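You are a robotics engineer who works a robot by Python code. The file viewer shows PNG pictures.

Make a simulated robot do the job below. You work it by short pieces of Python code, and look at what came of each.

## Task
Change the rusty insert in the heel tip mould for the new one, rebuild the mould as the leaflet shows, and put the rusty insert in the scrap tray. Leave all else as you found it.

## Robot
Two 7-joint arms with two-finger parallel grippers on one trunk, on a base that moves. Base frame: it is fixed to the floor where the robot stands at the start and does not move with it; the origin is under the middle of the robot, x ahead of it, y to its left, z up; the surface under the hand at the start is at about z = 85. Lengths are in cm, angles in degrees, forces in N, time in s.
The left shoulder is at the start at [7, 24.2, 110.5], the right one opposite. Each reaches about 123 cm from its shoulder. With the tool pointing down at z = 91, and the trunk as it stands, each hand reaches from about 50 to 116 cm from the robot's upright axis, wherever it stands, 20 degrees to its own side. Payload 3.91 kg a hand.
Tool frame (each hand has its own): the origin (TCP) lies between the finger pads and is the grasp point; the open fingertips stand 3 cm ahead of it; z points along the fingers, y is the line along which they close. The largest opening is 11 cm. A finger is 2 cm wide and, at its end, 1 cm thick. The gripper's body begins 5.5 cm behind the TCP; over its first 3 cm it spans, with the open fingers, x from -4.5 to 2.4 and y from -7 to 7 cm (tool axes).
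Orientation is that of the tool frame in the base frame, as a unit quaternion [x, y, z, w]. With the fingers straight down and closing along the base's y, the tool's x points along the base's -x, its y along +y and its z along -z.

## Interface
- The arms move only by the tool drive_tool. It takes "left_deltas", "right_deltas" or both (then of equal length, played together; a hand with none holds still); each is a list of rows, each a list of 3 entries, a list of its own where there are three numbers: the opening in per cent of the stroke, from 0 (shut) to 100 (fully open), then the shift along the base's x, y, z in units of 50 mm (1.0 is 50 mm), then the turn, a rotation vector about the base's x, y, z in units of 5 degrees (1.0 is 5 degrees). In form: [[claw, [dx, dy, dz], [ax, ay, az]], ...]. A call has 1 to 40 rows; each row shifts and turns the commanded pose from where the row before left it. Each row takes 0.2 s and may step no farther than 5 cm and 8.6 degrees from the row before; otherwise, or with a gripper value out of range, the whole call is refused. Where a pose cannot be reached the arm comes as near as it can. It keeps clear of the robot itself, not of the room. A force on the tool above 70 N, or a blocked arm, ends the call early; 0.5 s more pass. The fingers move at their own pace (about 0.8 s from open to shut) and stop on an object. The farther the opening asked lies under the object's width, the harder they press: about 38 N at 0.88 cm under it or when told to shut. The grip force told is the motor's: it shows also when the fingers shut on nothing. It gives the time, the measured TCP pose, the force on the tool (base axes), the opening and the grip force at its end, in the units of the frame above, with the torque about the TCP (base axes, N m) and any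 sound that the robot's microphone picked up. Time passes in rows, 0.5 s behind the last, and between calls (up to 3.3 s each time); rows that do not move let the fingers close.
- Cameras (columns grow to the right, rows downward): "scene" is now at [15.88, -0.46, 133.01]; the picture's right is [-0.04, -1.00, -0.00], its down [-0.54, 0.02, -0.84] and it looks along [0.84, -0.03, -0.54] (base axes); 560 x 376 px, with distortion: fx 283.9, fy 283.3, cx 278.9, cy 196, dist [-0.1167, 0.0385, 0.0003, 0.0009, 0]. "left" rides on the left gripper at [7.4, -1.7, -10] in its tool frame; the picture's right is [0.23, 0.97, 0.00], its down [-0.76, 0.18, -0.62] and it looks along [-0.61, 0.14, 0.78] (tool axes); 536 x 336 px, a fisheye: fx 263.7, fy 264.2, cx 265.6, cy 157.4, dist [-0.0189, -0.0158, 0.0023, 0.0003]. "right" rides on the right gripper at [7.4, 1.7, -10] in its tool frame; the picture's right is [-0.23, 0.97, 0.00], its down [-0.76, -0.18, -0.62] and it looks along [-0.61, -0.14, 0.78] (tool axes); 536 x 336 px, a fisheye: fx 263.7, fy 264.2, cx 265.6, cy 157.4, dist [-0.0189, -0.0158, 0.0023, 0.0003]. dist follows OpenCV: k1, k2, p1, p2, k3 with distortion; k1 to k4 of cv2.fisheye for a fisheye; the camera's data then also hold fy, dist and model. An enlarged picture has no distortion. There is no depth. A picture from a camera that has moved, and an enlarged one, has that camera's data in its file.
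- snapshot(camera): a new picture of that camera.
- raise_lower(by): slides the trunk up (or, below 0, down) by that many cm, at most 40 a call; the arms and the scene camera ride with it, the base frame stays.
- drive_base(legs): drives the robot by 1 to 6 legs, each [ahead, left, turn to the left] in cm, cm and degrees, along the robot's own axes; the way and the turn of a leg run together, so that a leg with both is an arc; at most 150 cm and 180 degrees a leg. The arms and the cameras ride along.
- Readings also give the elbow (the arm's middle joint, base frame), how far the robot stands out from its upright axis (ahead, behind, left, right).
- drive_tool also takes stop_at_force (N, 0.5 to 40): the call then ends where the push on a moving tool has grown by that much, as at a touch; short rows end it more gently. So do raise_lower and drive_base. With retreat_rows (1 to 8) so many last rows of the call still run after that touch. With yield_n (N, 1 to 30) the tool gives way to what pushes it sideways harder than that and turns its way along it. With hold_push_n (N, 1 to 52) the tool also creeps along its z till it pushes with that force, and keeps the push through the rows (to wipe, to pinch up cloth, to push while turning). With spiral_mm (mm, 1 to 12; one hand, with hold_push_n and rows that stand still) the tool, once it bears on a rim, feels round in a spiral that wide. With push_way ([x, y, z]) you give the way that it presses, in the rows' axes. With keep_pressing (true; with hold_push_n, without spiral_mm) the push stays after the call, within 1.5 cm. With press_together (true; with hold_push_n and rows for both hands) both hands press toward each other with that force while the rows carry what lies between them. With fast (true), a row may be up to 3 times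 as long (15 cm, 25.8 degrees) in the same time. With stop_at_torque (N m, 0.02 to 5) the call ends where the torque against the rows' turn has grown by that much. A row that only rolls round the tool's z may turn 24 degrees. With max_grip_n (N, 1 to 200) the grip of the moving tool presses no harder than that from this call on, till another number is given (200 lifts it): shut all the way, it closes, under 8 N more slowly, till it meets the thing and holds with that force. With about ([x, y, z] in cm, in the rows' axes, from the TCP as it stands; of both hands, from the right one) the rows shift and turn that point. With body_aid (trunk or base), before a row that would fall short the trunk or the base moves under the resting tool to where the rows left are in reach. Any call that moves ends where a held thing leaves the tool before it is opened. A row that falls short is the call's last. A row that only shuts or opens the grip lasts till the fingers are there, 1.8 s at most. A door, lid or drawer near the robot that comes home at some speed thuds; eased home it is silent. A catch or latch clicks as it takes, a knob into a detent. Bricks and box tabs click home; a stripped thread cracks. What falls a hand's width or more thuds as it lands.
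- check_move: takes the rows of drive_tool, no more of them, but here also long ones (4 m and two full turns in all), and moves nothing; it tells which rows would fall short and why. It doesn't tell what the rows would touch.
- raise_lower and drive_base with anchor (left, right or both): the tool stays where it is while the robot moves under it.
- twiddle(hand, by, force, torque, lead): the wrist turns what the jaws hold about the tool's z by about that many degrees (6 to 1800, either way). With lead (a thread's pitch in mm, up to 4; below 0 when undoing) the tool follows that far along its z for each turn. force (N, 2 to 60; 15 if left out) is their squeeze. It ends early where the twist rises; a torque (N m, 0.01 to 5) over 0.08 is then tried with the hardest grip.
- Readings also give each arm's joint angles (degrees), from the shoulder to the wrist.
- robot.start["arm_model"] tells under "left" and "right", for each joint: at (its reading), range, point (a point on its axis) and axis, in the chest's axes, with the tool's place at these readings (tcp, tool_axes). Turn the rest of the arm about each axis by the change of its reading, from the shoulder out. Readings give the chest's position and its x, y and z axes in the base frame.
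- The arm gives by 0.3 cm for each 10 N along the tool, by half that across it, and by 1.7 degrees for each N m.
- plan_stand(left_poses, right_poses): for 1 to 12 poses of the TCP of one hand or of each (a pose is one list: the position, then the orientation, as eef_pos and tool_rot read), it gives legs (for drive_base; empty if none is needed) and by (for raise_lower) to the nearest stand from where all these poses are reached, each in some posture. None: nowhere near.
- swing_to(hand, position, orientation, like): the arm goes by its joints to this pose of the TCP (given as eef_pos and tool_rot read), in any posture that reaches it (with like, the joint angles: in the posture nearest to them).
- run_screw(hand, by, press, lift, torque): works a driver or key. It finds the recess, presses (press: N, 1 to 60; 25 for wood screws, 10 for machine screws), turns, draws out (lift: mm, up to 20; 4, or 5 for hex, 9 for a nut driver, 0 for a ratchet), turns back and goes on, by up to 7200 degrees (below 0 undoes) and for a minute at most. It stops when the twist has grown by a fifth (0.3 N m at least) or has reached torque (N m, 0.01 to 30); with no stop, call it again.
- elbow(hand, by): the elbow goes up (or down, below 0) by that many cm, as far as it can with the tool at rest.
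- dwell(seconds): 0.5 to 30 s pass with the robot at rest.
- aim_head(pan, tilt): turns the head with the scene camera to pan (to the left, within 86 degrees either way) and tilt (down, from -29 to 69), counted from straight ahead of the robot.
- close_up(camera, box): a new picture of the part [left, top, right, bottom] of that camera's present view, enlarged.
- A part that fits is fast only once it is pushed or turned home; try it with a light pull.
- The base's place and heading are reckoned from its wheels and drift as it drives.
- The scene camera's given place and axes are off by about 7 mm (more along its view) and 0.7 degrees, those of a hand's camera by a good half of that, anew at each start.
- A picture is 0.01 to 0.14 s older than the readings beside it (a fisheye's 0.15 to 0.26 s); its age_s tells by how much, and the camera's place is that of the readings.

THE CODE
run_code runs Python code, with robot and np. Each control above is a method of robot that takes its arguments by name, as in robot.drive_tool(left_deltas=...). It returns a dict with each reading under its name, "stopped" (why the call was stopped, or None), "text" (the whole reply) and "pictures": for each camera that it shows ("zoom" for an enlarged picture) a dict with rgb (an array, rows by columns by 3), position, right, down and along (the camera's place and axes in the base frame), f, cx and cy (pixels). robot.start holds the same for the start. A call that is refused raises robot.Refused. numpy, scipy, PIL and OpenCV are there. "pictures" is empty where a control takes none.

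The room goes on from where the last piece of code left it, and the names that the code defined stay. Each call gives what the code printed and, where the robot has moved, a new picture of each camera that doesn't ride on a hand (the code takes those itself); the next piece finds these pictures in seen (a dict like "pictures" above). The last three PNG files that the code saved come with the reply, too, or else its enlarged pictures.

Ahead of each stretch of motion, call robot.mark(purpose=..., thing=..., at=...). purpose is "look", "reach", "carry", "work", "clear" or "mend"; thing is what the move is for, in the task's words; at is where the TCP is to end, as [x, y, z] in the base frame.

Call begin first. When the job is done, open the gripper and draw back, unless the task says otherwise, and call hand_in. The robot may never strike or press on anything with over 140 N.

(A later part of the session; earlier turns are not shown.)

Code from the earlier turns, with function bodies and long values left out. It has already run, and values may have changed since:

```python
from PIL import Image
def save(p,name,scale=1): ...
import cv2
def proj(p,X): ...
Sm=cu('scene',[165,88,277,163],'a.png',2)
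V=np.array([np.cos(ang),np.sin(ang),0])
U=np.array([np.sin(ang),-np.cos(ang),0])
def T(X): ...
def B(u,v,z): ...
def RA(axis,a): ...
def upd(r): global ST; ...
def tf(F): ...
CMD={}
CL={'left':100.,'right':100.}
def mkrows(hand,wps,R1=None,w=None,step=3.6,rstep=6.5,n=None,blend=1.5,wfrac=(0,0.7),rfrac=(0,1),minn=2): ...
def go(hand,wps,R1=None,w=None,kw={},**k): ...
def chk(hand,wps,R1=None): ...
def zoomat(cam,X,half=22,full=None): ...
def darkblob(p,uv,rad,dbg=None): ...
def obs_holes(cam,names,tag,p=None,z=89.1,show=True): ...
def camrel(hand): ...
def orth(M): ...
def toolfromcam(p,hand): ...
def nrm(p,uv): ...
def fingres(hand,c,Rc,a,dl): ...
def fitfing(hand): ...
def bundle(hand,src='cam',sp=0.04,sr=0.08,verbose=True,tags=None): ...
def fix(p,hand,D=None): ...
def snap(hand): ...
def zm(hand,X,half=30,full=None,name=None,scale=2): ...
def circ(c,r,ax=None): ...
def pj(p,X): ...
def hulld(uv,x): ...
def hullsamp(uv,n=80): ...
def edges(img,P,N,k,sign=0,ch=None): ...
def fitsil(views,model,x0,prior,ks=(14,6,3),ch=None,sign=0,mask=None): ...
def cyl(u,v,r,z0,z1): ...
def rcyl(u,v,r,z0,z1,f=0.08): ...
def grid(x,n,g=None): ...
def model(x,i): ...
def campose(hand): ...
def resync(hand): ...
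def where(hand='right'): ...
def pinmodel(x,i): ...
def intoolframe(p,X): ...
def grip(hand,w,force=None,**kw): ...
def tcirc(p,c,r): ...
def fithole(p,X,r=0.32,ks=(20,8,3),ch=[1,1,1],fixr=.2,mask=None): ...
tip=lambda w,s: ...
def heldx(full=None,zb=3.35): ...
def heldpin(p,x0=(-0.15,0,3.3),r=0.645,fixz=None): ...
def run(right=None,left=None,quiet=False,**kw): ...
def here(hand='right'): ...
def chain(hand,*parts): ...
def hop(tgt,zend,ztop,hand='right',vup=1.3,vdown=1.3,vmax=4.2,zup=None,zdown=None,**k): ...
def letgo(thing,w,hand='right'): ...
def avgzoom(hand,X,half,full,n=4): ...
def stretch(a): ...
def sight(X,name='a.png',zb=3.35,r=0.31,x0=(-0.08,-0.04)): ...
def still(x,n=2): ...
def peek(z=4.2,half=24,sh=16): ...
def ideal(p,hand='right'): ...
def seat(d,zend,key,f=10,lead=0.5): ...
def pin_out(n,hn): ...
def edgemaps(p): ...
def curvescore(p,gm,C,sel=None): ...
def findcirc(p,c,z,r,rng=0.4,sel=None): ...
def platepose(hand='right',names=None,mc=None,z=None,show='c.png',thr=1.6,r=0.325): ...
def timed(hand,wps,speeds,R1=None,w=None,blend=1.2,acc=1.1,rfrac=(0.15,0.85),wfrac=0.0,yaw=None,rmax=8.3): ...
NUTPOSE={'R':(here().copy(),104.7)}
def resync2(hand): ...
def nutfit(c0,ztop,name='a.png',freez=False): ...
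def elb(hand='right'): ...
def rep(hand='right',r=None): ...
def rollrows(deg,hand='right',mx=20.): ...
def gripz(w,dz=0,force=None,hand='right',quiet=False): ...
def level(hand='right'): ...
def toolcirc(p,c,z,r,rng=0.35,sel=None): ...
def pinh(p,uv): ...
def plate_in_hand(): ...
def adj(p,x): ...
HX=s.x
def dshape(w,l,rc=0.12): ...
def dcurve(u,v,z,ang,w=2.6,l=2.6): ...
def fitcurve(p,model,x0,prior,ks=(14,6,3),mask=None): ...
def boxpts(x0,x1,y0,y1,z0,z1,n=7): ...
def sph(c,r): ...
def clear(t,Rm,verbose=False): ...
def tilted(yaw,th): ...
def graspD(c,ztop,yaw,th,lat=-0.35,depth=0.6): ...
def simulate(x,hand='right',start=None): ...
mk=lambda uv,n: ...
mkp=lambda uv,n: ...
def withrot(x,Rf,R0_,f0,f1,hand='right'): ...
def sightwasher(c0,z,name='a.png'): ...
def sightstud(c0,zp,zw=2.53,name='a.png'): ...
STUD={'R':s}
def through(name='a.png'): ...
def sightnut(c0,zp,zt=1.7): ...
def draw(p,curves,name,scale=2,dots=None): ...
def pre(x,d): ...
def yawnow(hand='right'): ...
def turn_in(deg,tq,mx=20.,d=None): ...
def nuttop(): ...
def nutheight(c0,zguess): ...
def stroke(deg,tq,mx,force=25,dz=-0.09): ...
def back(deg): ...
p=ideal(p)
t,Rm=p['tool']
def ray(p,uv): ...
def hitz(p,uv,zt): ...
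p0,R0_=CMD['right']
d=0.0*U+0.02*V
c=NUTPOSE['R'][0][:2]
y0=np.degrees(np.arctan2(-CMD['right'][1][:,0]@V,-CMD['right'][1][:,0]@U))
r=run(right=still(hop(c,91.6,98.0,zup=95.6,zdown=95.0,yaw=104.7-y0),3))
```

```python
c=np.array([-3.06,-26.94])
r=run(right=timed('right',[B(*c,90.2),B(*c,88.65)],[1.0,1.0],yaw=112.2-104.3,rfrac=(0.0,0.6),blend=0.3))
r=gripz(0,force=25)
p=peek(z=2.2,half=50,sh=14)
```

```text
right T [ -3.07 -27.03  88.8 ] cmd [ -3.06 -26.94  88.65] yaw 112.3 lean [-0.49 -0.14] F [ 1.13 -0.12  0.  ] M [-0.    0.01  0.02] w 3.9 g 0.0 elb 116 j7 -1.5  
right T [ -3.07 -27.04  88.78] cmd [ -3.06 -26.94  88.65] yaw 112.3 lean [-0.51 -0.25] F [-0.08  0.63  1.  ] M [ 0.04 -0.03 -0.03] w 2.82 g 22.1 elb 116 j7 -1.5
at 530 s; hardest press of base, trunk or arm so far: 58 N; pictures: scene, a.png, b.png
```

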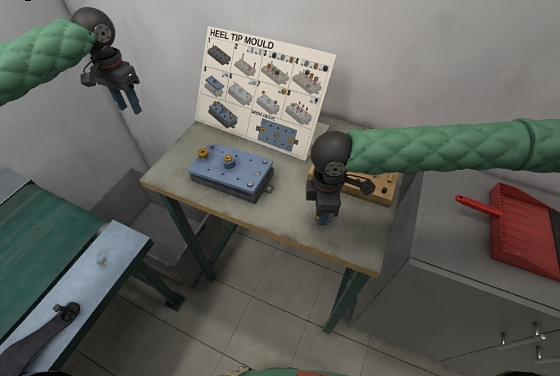

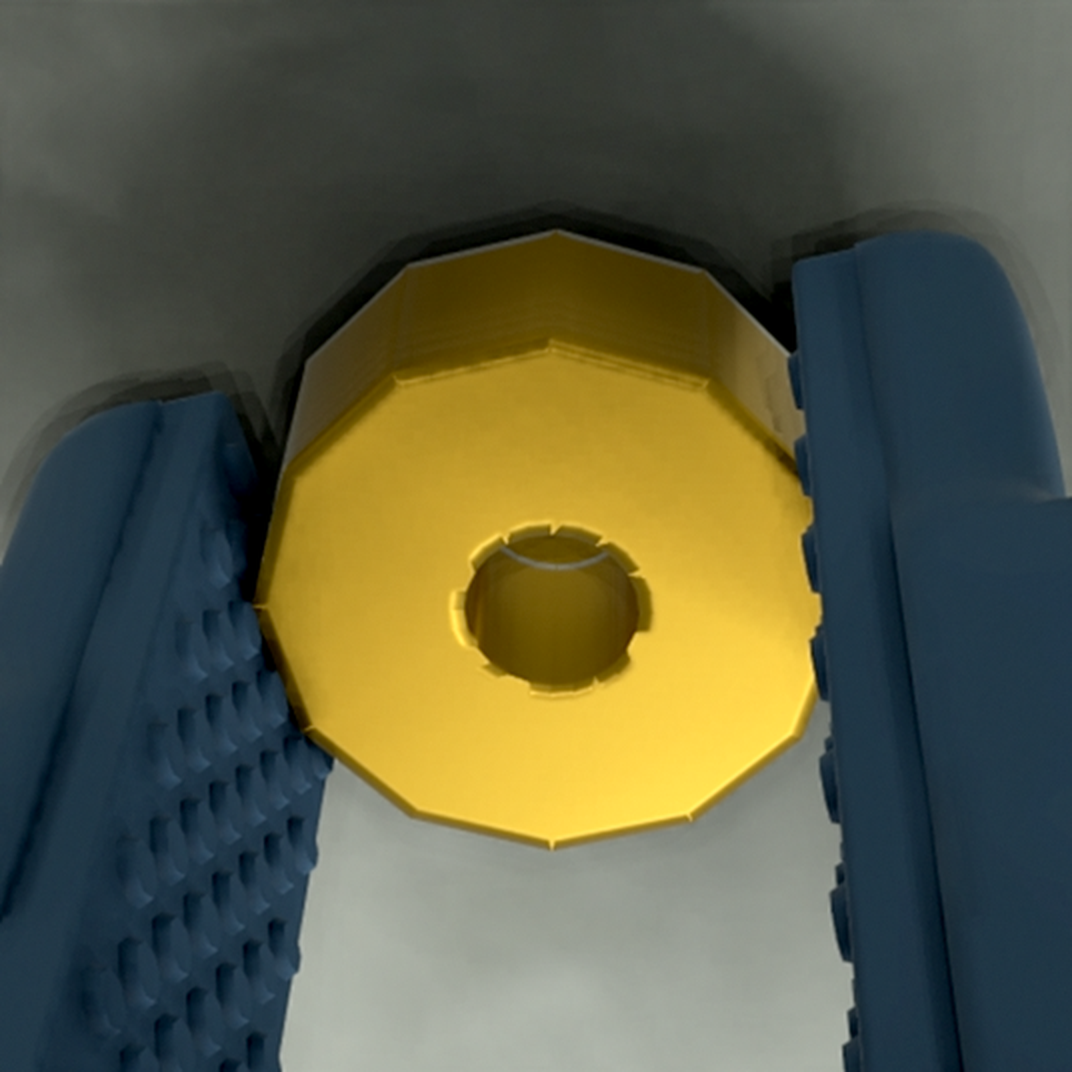

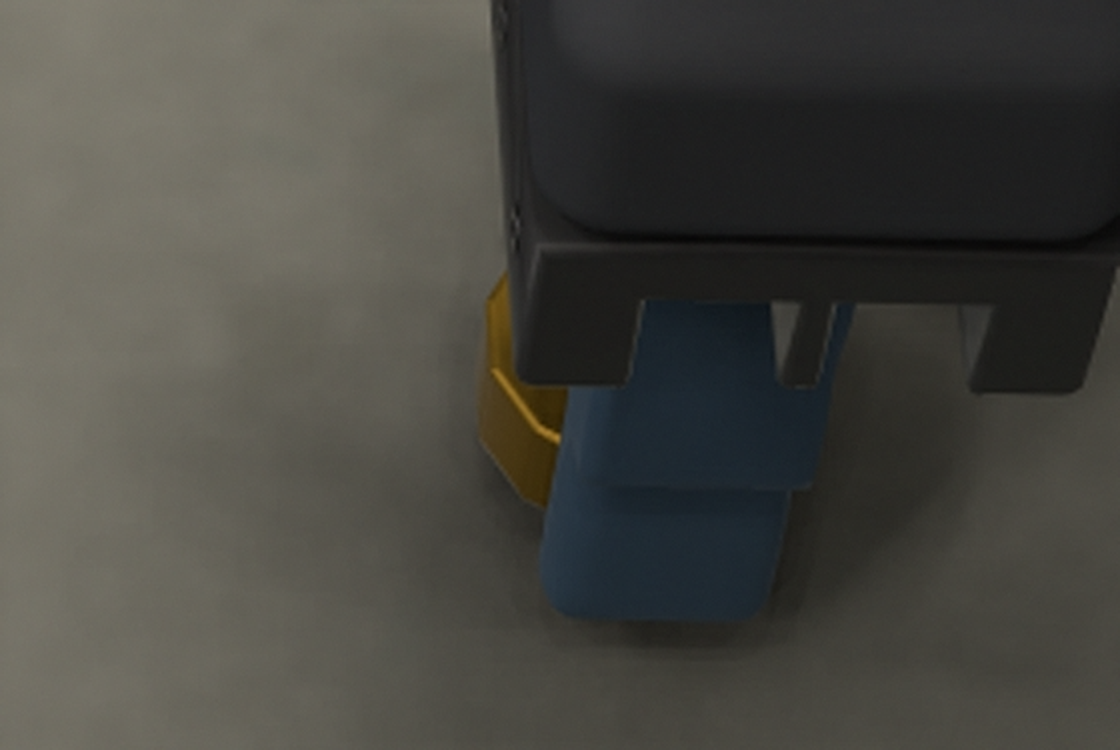

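```python
robot.mark(purpose='carry',thing='right thumb nut',at=B(*STUD['R'],94.02).tolist())
r=run(right=still(hop(STUD['R'],96.6,98.2,zup=94,zdown=97.2,vup=1.1,vdown=0.7,yaw=230-112.2),4))
pp=platepose(show=None); d1,d2=sightnut(grid([pp[0],pp[1],pp[3]],None,(0,-8.6)),pp[2])
```

```text
right T [ 0.39 -7.94 96.79] cmd [ 0.37 -7.97 96.6 ] yaw -130.0 lean [ 0.02 -0.32] F [-0.1   1.34 -1.  ] M [-0.01  0.01  0.01] w 2.82 g 21.9 elb 123 j7 -118.8  
  plate [ 0.29  0.65 89.83 -0.49] ['pFR', 'pFM', 'pBR'] res [4.93 1.47 0.35]
  nut in tool [0.01 0.03 7.01] [-0.02  0.04] stud [ 0.13 -8.07] washer [ 0.11 -8.11] grid [ 0.21 -7.95] hand shift [-0.27 -0.08] head shift [ 0.13 -0.38] 1.8 1.2
at 535 s; hardest press of base, trunk or arm so far: 58 N; pictures: scene, a.png, b.png, c.png
```

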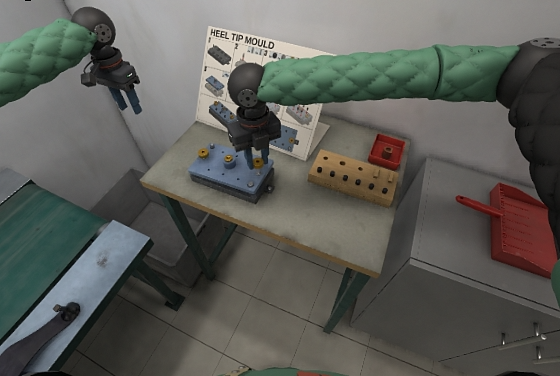

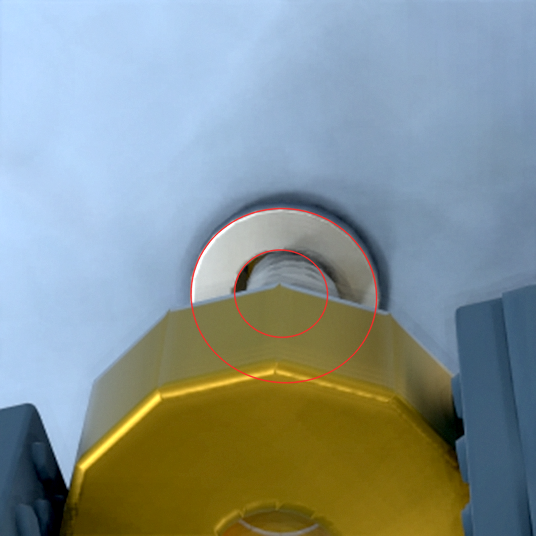

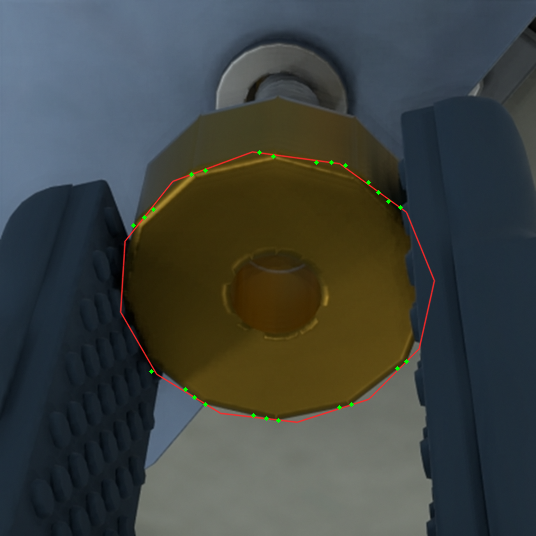

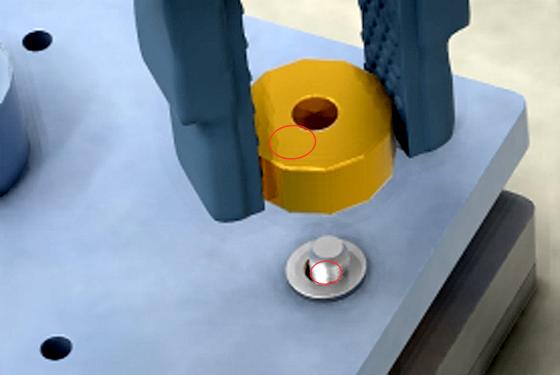

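```python
full=ideal(snap('right')); t,Rm=full['tool']
ph=ideal(avgzoom('right',B(0.2,-8.0,90.0),16,full,3)); ph['rgb']=stretch(ph['rgb']); save(ph,'a.png',2)
pn=ideal(avgzoom('right',t+Rm@[0,0,2.1],40,full,3)); pn['rgb']=stretch(pn['rgb']); save(pn,'b.png',2)
H=adj(zoomat('scene',B(0.3,-8,92.9),12),HX); H['rgb']=stretch(np.mean([zoomat('scene',B(0.3,-8,92.9),12)['rgb'] for i in range(4)],0)); save(H,'c.png',2)
print(T(t),T(ph['position']),T(H['position']))
```

```text
[ 0.37 -7.97 96.6 ] [  6.37  -4.16 106.2 ] [-42.92 -33.22 146.1 ]
at 535 s; hardest press of base, trunk or arm so far: 58 N; pictures: a.png, b.png, c.png
```

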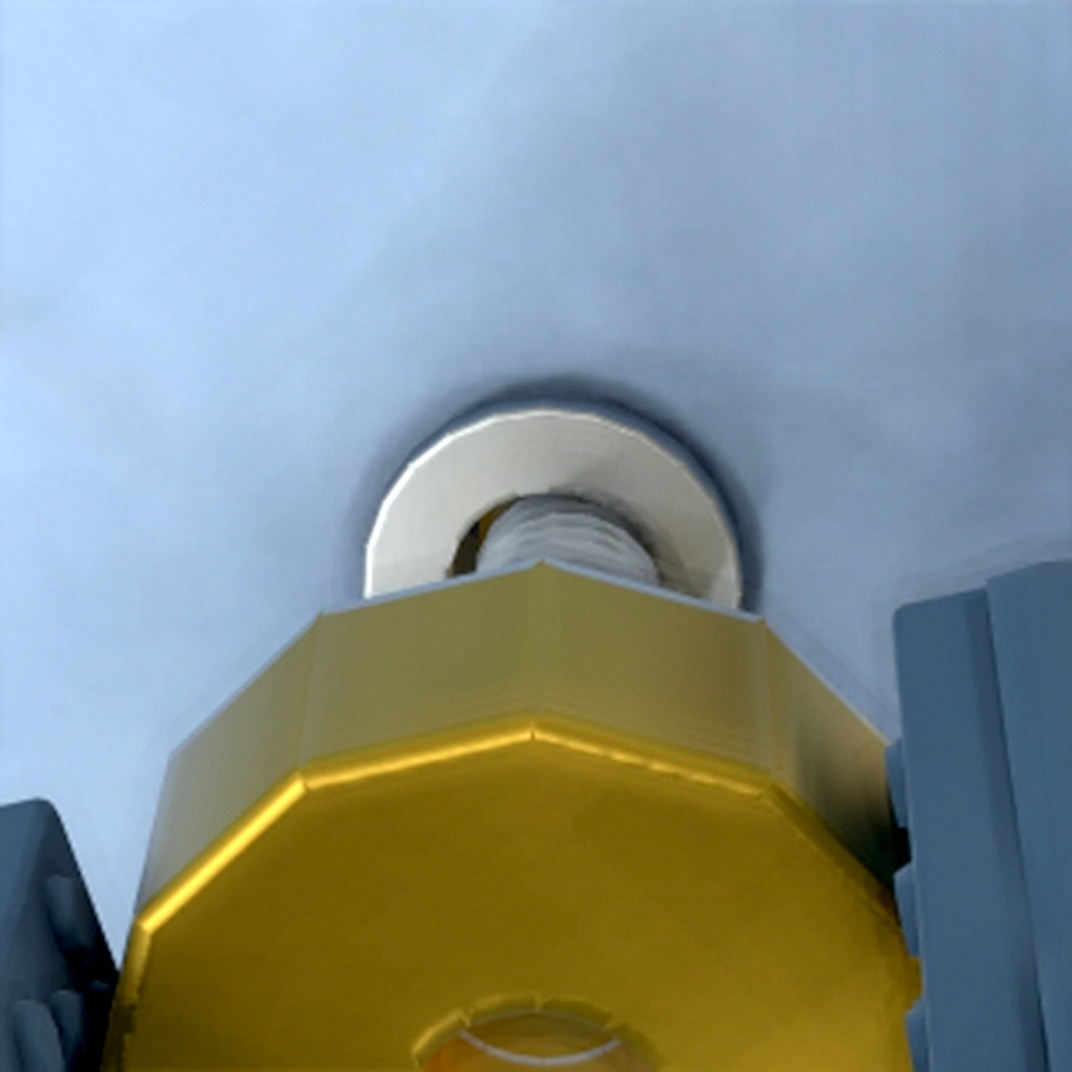

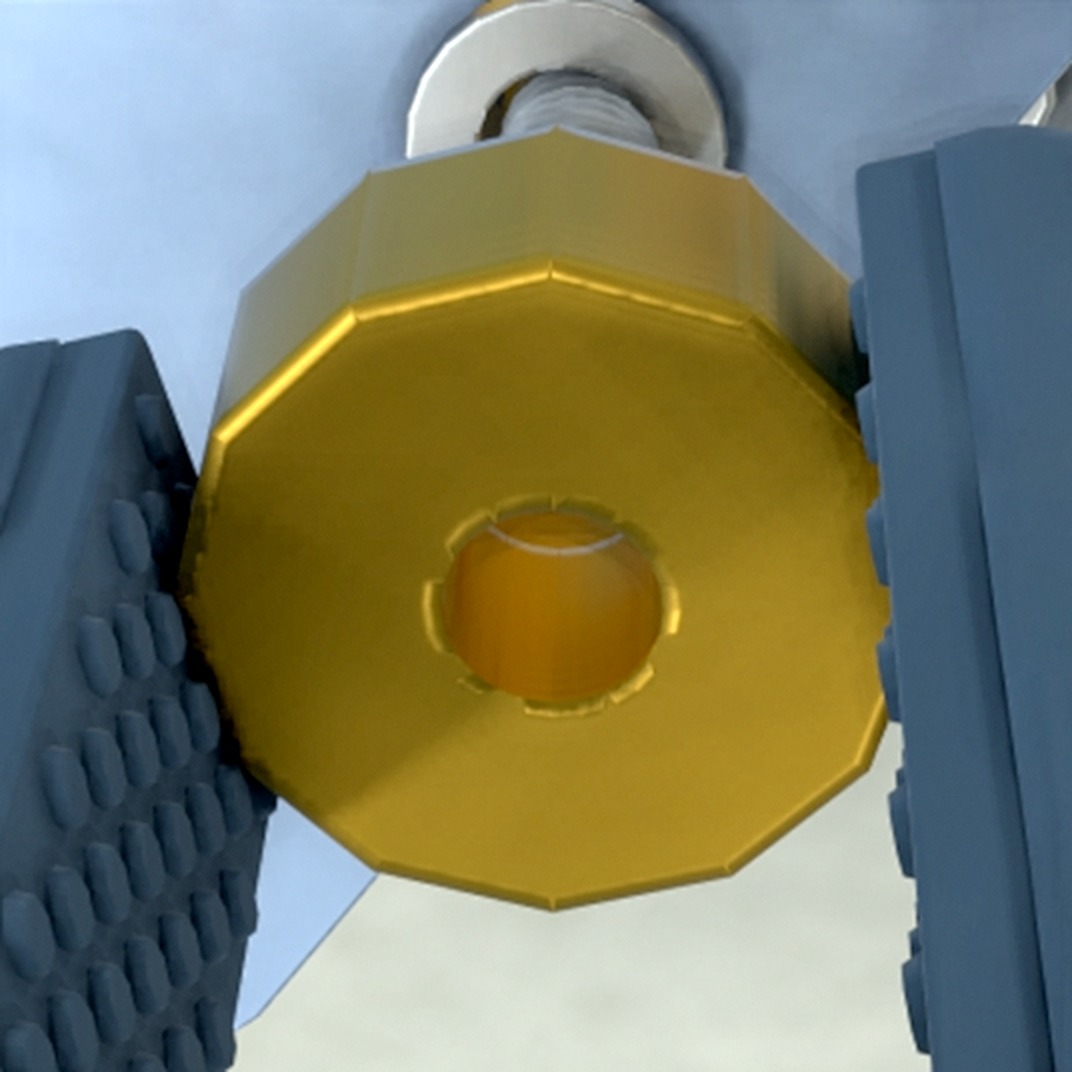

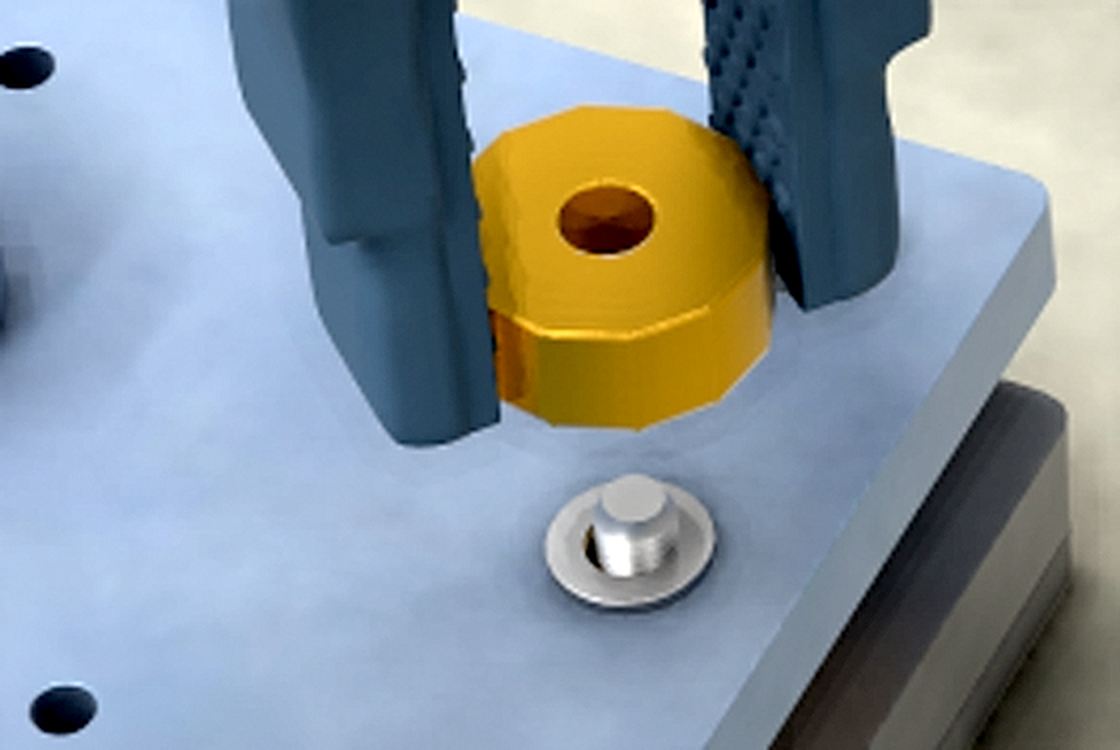

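```python
H2=zoomat('scene',B(0.3,0.5,89),48); H2['rgb']=stretch(np.mean([zoomat('scene',B(0.3,0.5,89),48)['rgb'] for i in range(4)],0)); save(H2,'a.png',2)
L=snap('left'); print(proj(L,B(0.3,9,90)))
pl=avgzoom('left',B(0.3,6,90),50,L,3); pl['rgb']=stretch(pl['rgb']); save(pl,'b.png',2)
import glob,os
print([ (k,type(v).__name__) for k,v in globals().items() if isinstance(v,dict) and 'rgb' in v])
print(glob.glob('*.png'))
```

```text
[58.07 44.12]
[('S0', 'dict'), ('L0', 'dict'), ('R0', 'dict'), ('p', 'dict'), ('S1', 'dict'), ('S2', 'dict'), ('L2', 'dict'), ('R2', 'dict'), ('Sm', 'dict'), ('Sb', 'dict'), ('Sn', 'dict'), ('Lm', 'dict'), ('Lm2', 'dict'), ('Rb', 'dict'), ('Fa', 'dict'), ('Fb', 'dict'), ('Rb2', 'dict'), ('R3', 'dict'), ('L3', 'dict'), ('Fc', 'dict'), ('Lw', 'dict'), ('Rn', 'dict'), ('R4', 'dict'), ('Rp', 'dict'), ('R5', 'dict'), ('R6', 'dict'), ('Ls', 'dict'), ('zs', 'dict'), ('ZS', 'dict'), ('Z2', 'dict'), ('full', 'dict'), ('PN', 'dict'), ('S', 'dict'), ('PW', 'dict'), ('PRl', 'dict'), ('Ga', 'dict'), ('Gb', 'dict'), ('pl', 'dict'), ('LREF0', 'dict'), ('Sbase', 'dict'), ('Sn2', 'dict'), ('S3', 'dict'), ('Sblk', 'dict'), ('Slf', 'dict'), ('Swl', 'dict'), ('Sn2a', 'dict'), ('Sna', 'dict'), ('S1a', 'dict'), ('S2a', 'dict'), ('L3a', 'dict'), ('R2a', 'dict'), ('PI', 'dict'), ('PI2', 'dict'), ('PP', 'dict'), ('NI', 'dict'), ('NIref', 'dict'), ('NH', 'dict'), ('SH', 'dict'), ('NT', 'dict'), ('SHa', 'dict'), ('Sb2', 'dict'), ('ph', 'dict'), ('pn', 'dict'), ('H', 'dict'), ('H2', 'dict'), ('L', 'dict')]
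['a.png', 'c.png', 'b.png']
at 535 s; hardest press of base, trunk or arm so far: 58 N; pictures: a.png, b.png
```

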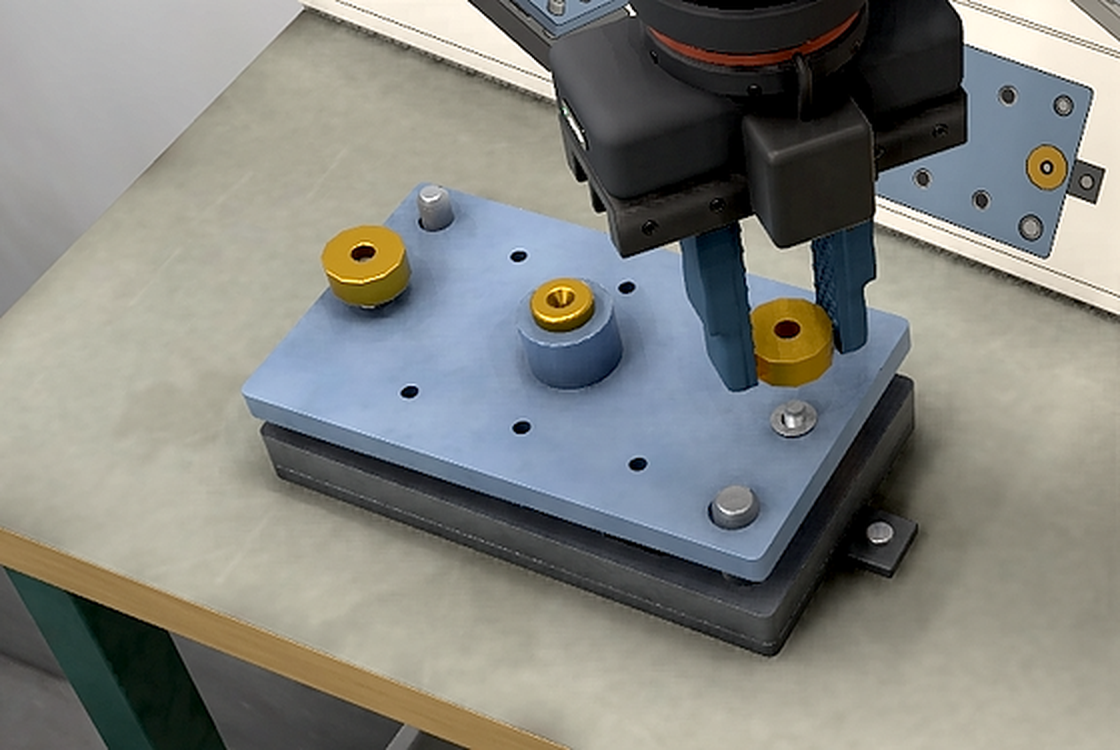

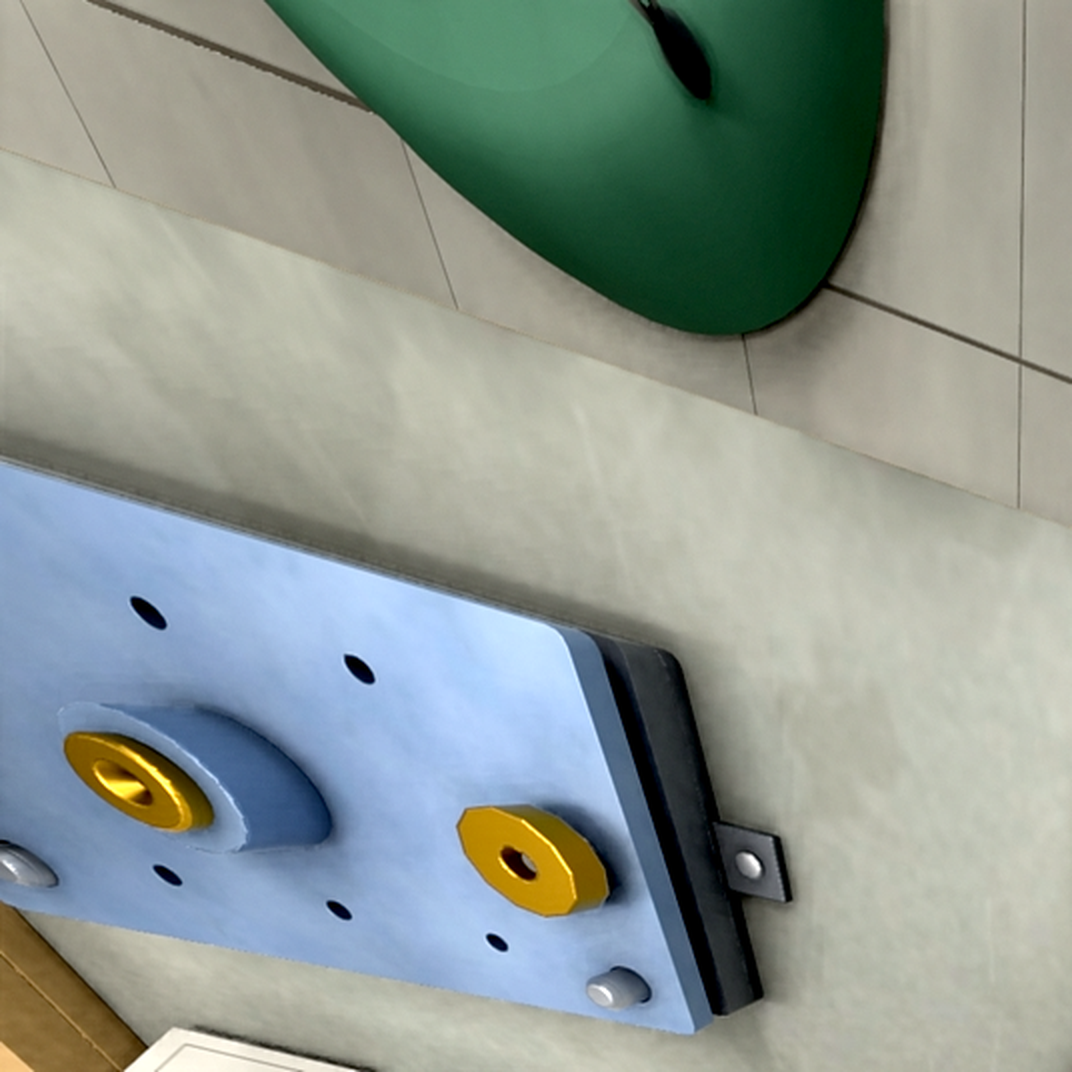

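```python
names=['Sm','S1','S2','Sn','Sn2','Sbase','S3','SH','S','Fa','Fb','Fc','Ga','Gb','PP','Sb2']
tiles=[]
for n in names:
    im=globals()[n]['rgb']; im=np.clip(im,0,255).astype(np.uint8); im=cv2.resize(im,(400,270)); im=im.copy(); cv2.putText(im,n,(5,20),0,0.7,(255,0,0),2); tiles.append(im)
Image.fromarray(np.vstack([np.hstack(tiles[i:i+4]) for i in range(0,16,4)])).save('a.png')
```

```text
at 535 s; hardest press of base, trunk or arm so far: 58 N; pictures: a.png
```

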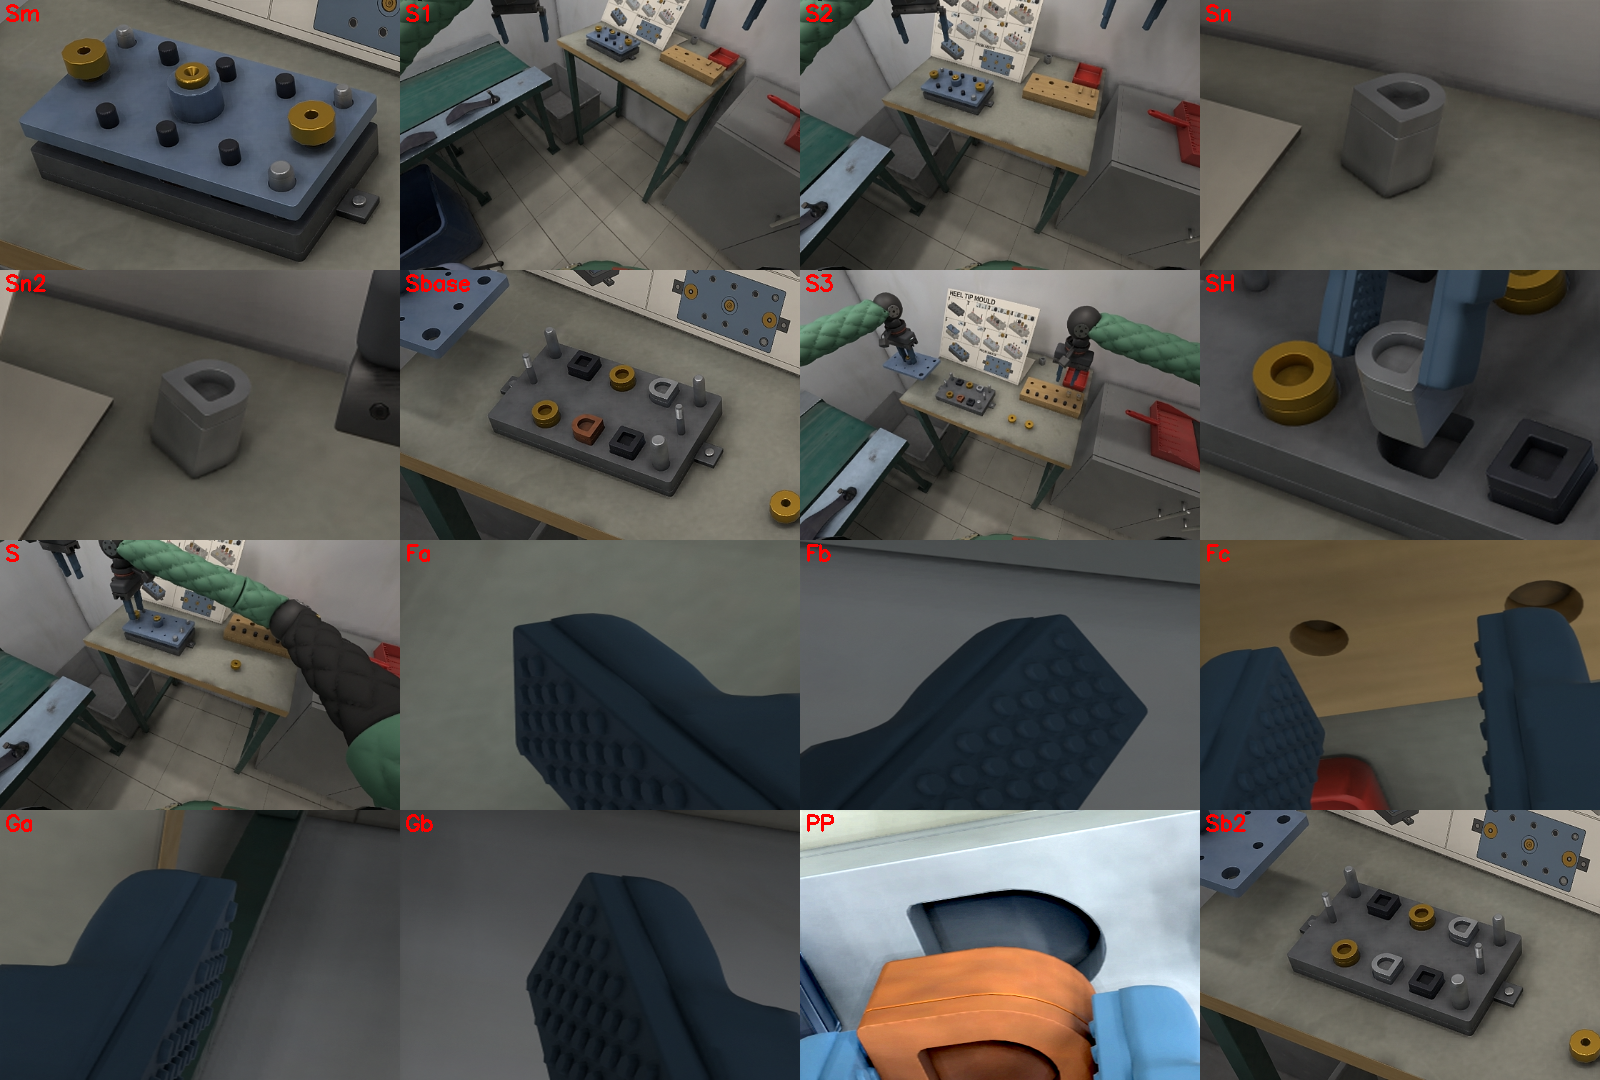

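```python
im=stretch(Sm['rgb']); Image.fromarray(np.clip(im,0,255).astype(np.uint8)).resize((1400,940),Image.BICUBIC).save('a.png')
H3=zoomat('scene',B(0.3,0.5,88.8),40); H3['rgb']=stretch(np.mean([zoomat('scene',B(0.3,0.5,88.8),40)['rgb'] for i in range(5)],0))
Image.fromarray(np.clip(H3['rgb'],0,255).astype(np.uint8)).resize((1400,940),Image.BICUBIC).save('b.png')
print(T(Sm['position']),T(H3['position']))
print(HX)
```

```text
[-43.36 -34.06 130.01] [-43.35 -33.46 146.28]
[ 0.46 -0.15 -0.18 -0.33 -0.35  0.36]
at 535 s; hardest press of base, trunk or arm so far: 58 N; pictures: a.png, b.png
```

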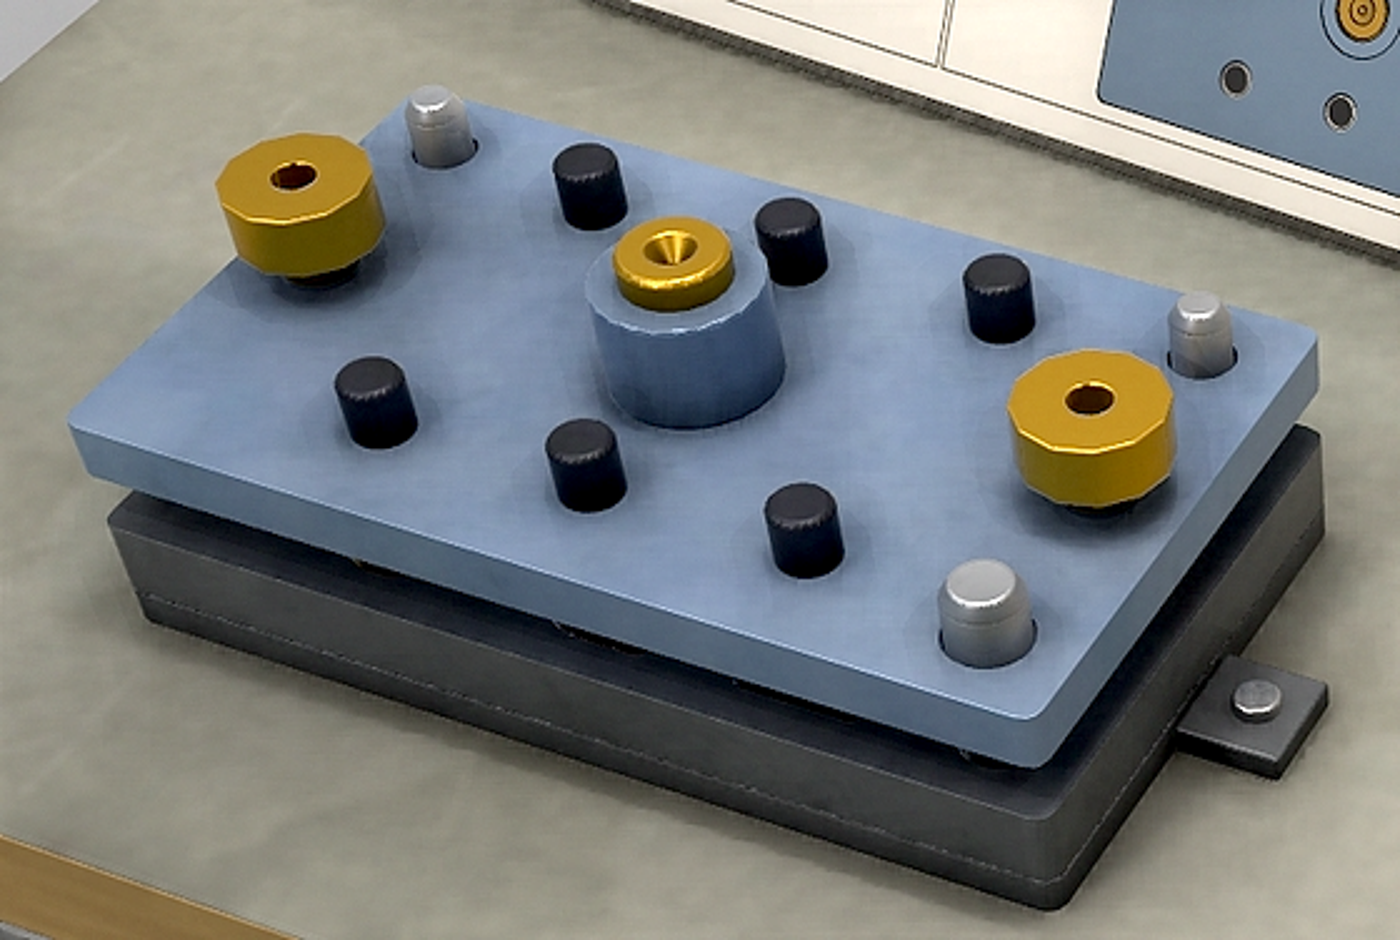

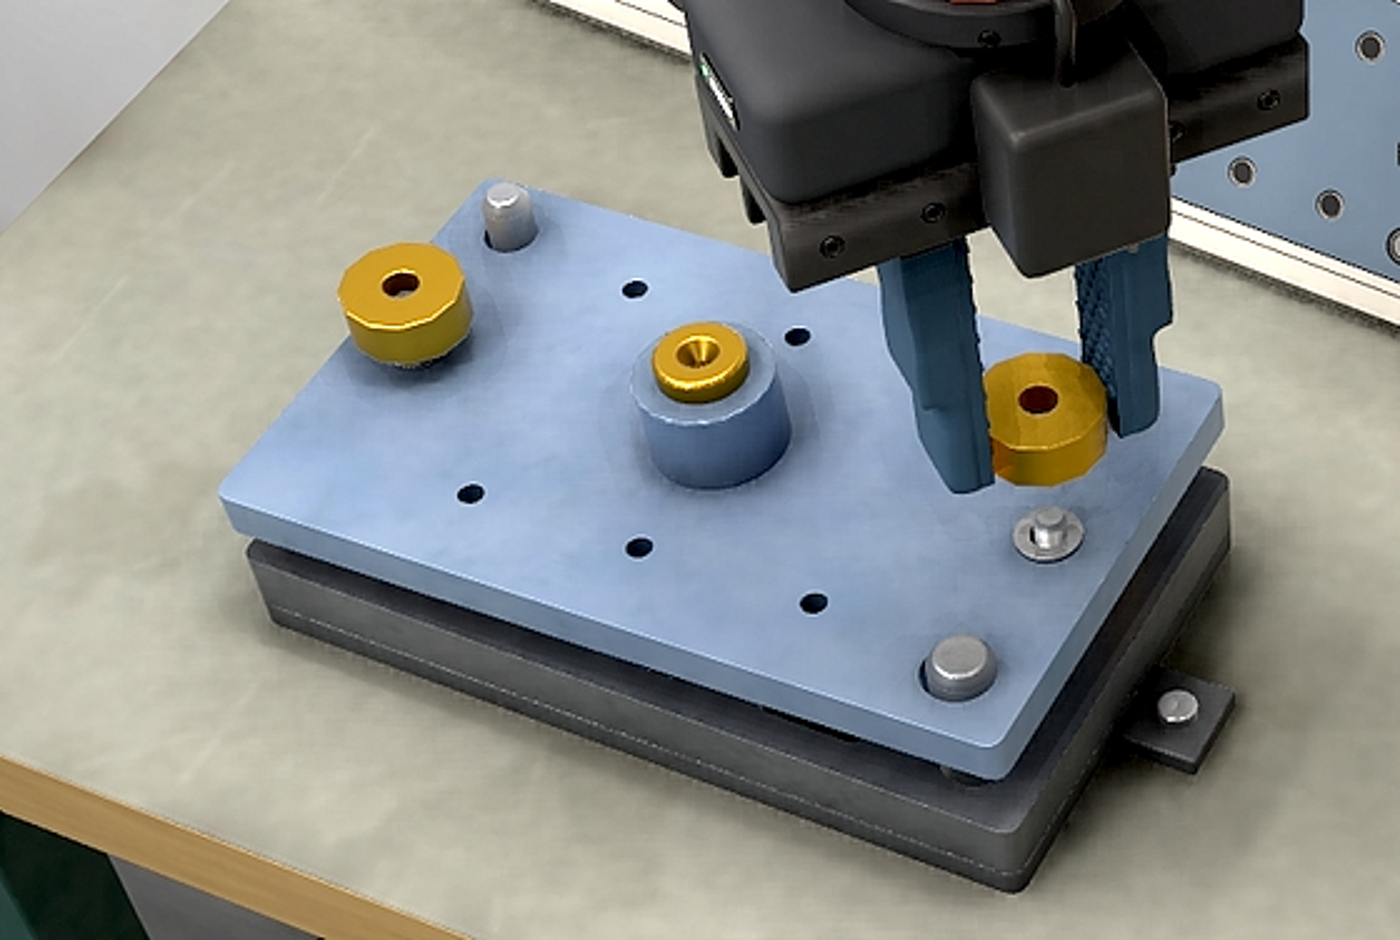

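```python
def onz(p,uv,z):
    d=ray(p,uv); s=(z-p['position'][2])/d[2]; return T(p['position']+s*d)
print('head stud',onz(H,np.array([633,497])/2,91.28),'nut',onz(H,np.array([606,217])/2,96.6-1.75), 'washer', [onz(H,np.array([631,540])/2,z) for z in (90.0,90.67)])
# gap analysis: base top corners and plate top corners in both pictures (2.5x pixel coordinates)
A=adj(Sm,HX); Bp=adj(H3,HX)
old={'FL':(69,424),'FR':(1030,718),'BR':(1318,330),'bFL':(109,519),'bFR':(1048,817),'bBR':(1321,432)}
new={'FL':(219,493),'FR':(992,745),'BR':(1222,386),'bFL':(247,549),'bFR':(1010,832),'bBR':(1228,478)}
for k in ('FL','FR','BR'):
    b0=onz(A,np.array(old['b'+k])/2.5,87.6); b1=onz(Bp,np.array(new['b'+k])/2.5,87.6)
    p0=onz(A,np.array(old[k])/2.5,89.83)
    # height at which the new ray passes closest over the same spot
    tg=p0[:2]+(b1-b0)[:2]; zs=np.arange(88.5,91.5,0.01); e=[np.linalg.norm(onz(Bp,np.array(new[k])/2.5,z)[:2]-tg) for z in zs]
    print(k,'base',b0,b1,'plate',p0,'new z',zs[np.argmin(e)],min(e))
```

```text
head stud [ 0.35 -8.12 91.28] nut [ 0.48 -8.04 94.85] washer [array([ 0.86, -7.76, 90.  ]), array([ 0.34, -8.06, 90.67])]
FL base [-5.52 10.6  87.6 ] [-5.4  10.72 87.6 ] plate [-5.52 10.66 89.83] new z 89.60000000000056 0.09426002508375536
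FR base [-5.68 -9.95 87.6 ] [-5.69 -9.85 87.6 ] plate [-5.6  -9.8  89.83] new z 90.59000000000107 0.07264135362236945
BR base [ 6.06 -9.93 87.6 ] [ 6.03 -9.91 87.6 ] plate [ 6.27 -9.85 89.83] new z 90.55000000000105 0.0957548499099547
at 535 s; hardest press of base, trunk or arm so far: 58 N; pictures: none, as the robot has not moved
```

```python
ok=seat(np.array([-0.02,-0.02]),94.1,'nutR',f=4)
p=peek(z=2.6,half=50,sh=14)
```

```text
right T [ 0.38 -7.98 94.34] cmd [ 0.35 -7.99 94.34] yaw -130.0 lean [ 0.02 -0.32] F [ 0.15 -0.28  1.  ] M [0.01 0.04 0.03] w 2.78 g 21.6 elb 122 j7 -118.8 stopped in row 6 (right hand): the force on the tool changed by as much as was asked; the
at 538 s; hardest press of base, trunk or arm so far: 58 N; pictures: scene, a.png, b.png
```

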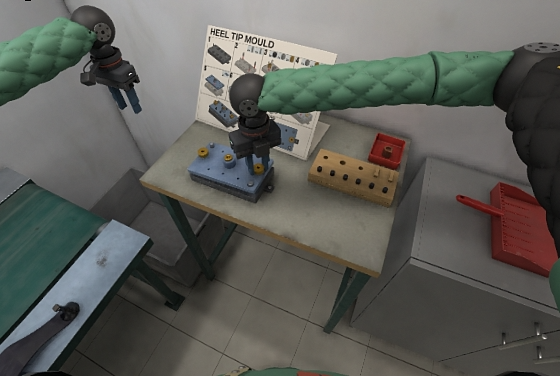

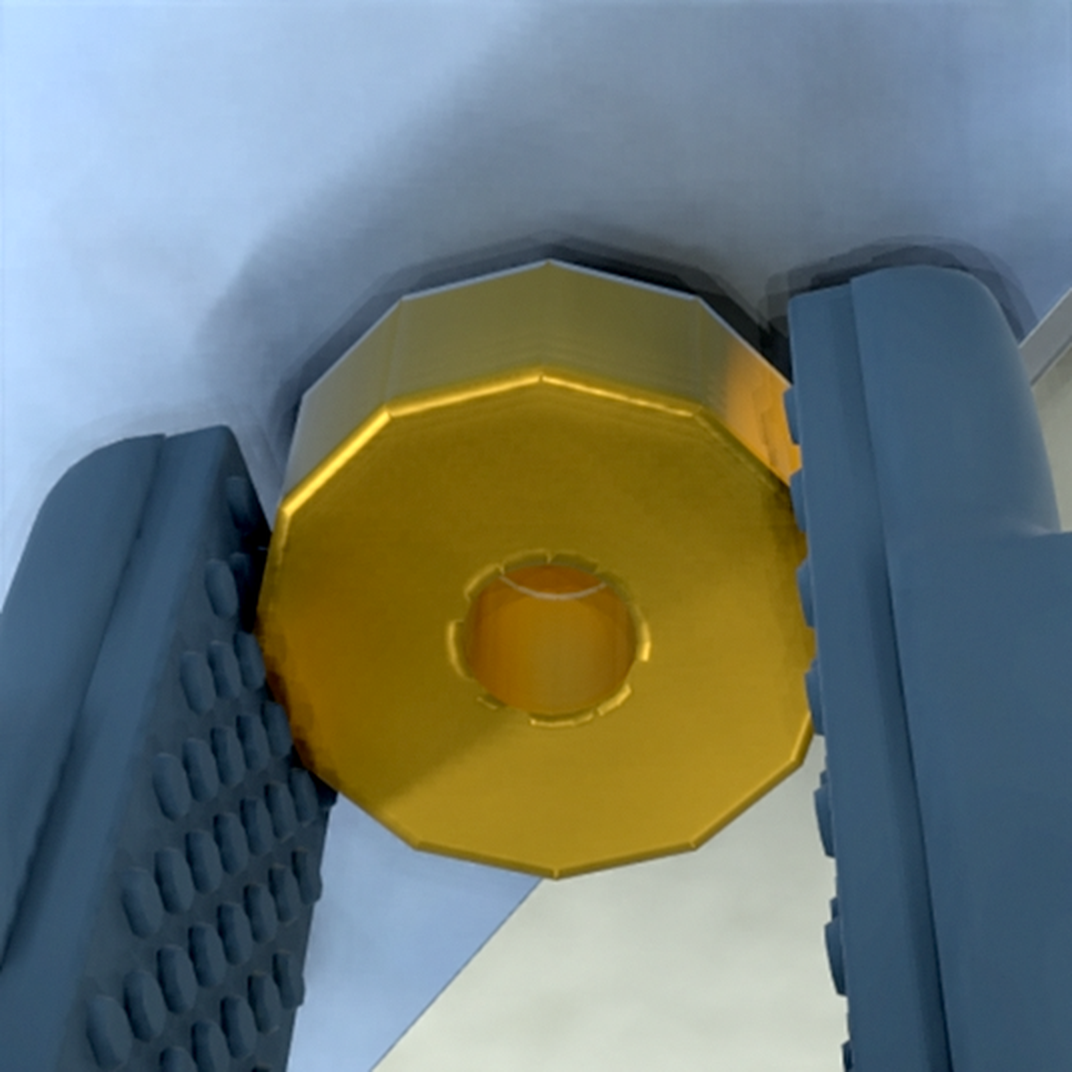

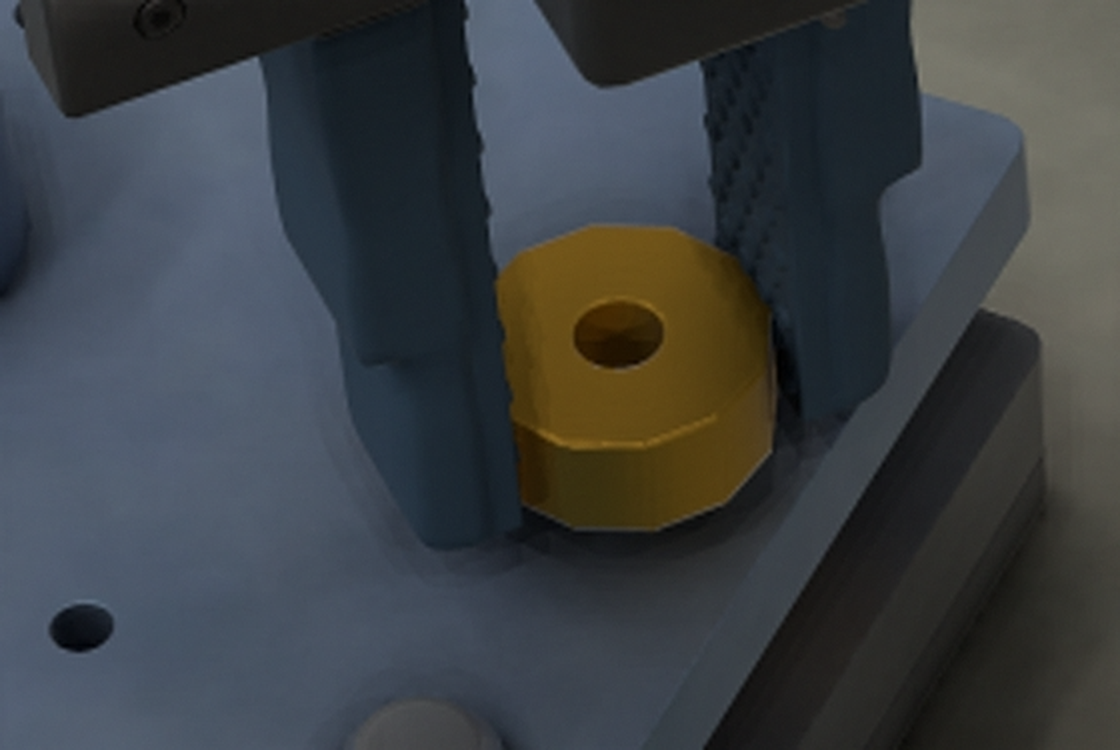

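```python
letgo('right thumb nut',3.9)
cL=np.array([0.45,9.15])
robot.mark(purpose='mend',thing='left thumb nut',at=B(*cL,93.45).tolist())
r=run(right=still(hop(cL,96.0,97.8,zup=96.4,zdown=96.8,vup=1.1,yaw=38.6-230),3))
x=nutfit(cL,91.72,freez=True)
def plateends(show=None):
    Hh=zoomat('scene',B(-5.6,-9.8,89.2),9); Hh['rgb']=stretch(np.mean([zoomat('scene',B(-5.6,-9.8,89.2),9)['rgb'] for i in range(4)],0))
    if show: save(Hh,show,2)
    return adj(Hh,HX)
E0=plateends('b.png')
```

```text
right T [ 0.35 -8.   94.35] cmd [ 0.35 -7.99 94.34] yaw -130.0 lean [-0.06 -0.41] F [ 0.49  0.22 -0.5 ] M [ 0.01 -0.01  0.04] w 3.88 g 0.1 elb 122 j7 -118.8  
right T [ 0.34  9.21 95.93] cmd [ 0.45  9.15 96.  ] yaw 38.6 lean [0.01 0.16] F [ 0.22 -0.21 -0.7 ] M [-0.01 -0.02  0.  ] w 3.88 g 0.0 elb 117 j7 67.8  
  nut [ 0.41  9.23  2.51 91.75] 0.23 bore [0.42 9.23]
at 545 s; hardest press of base, trunk or arm so far: 58 N; pictures: scene, a.png, b.png
```

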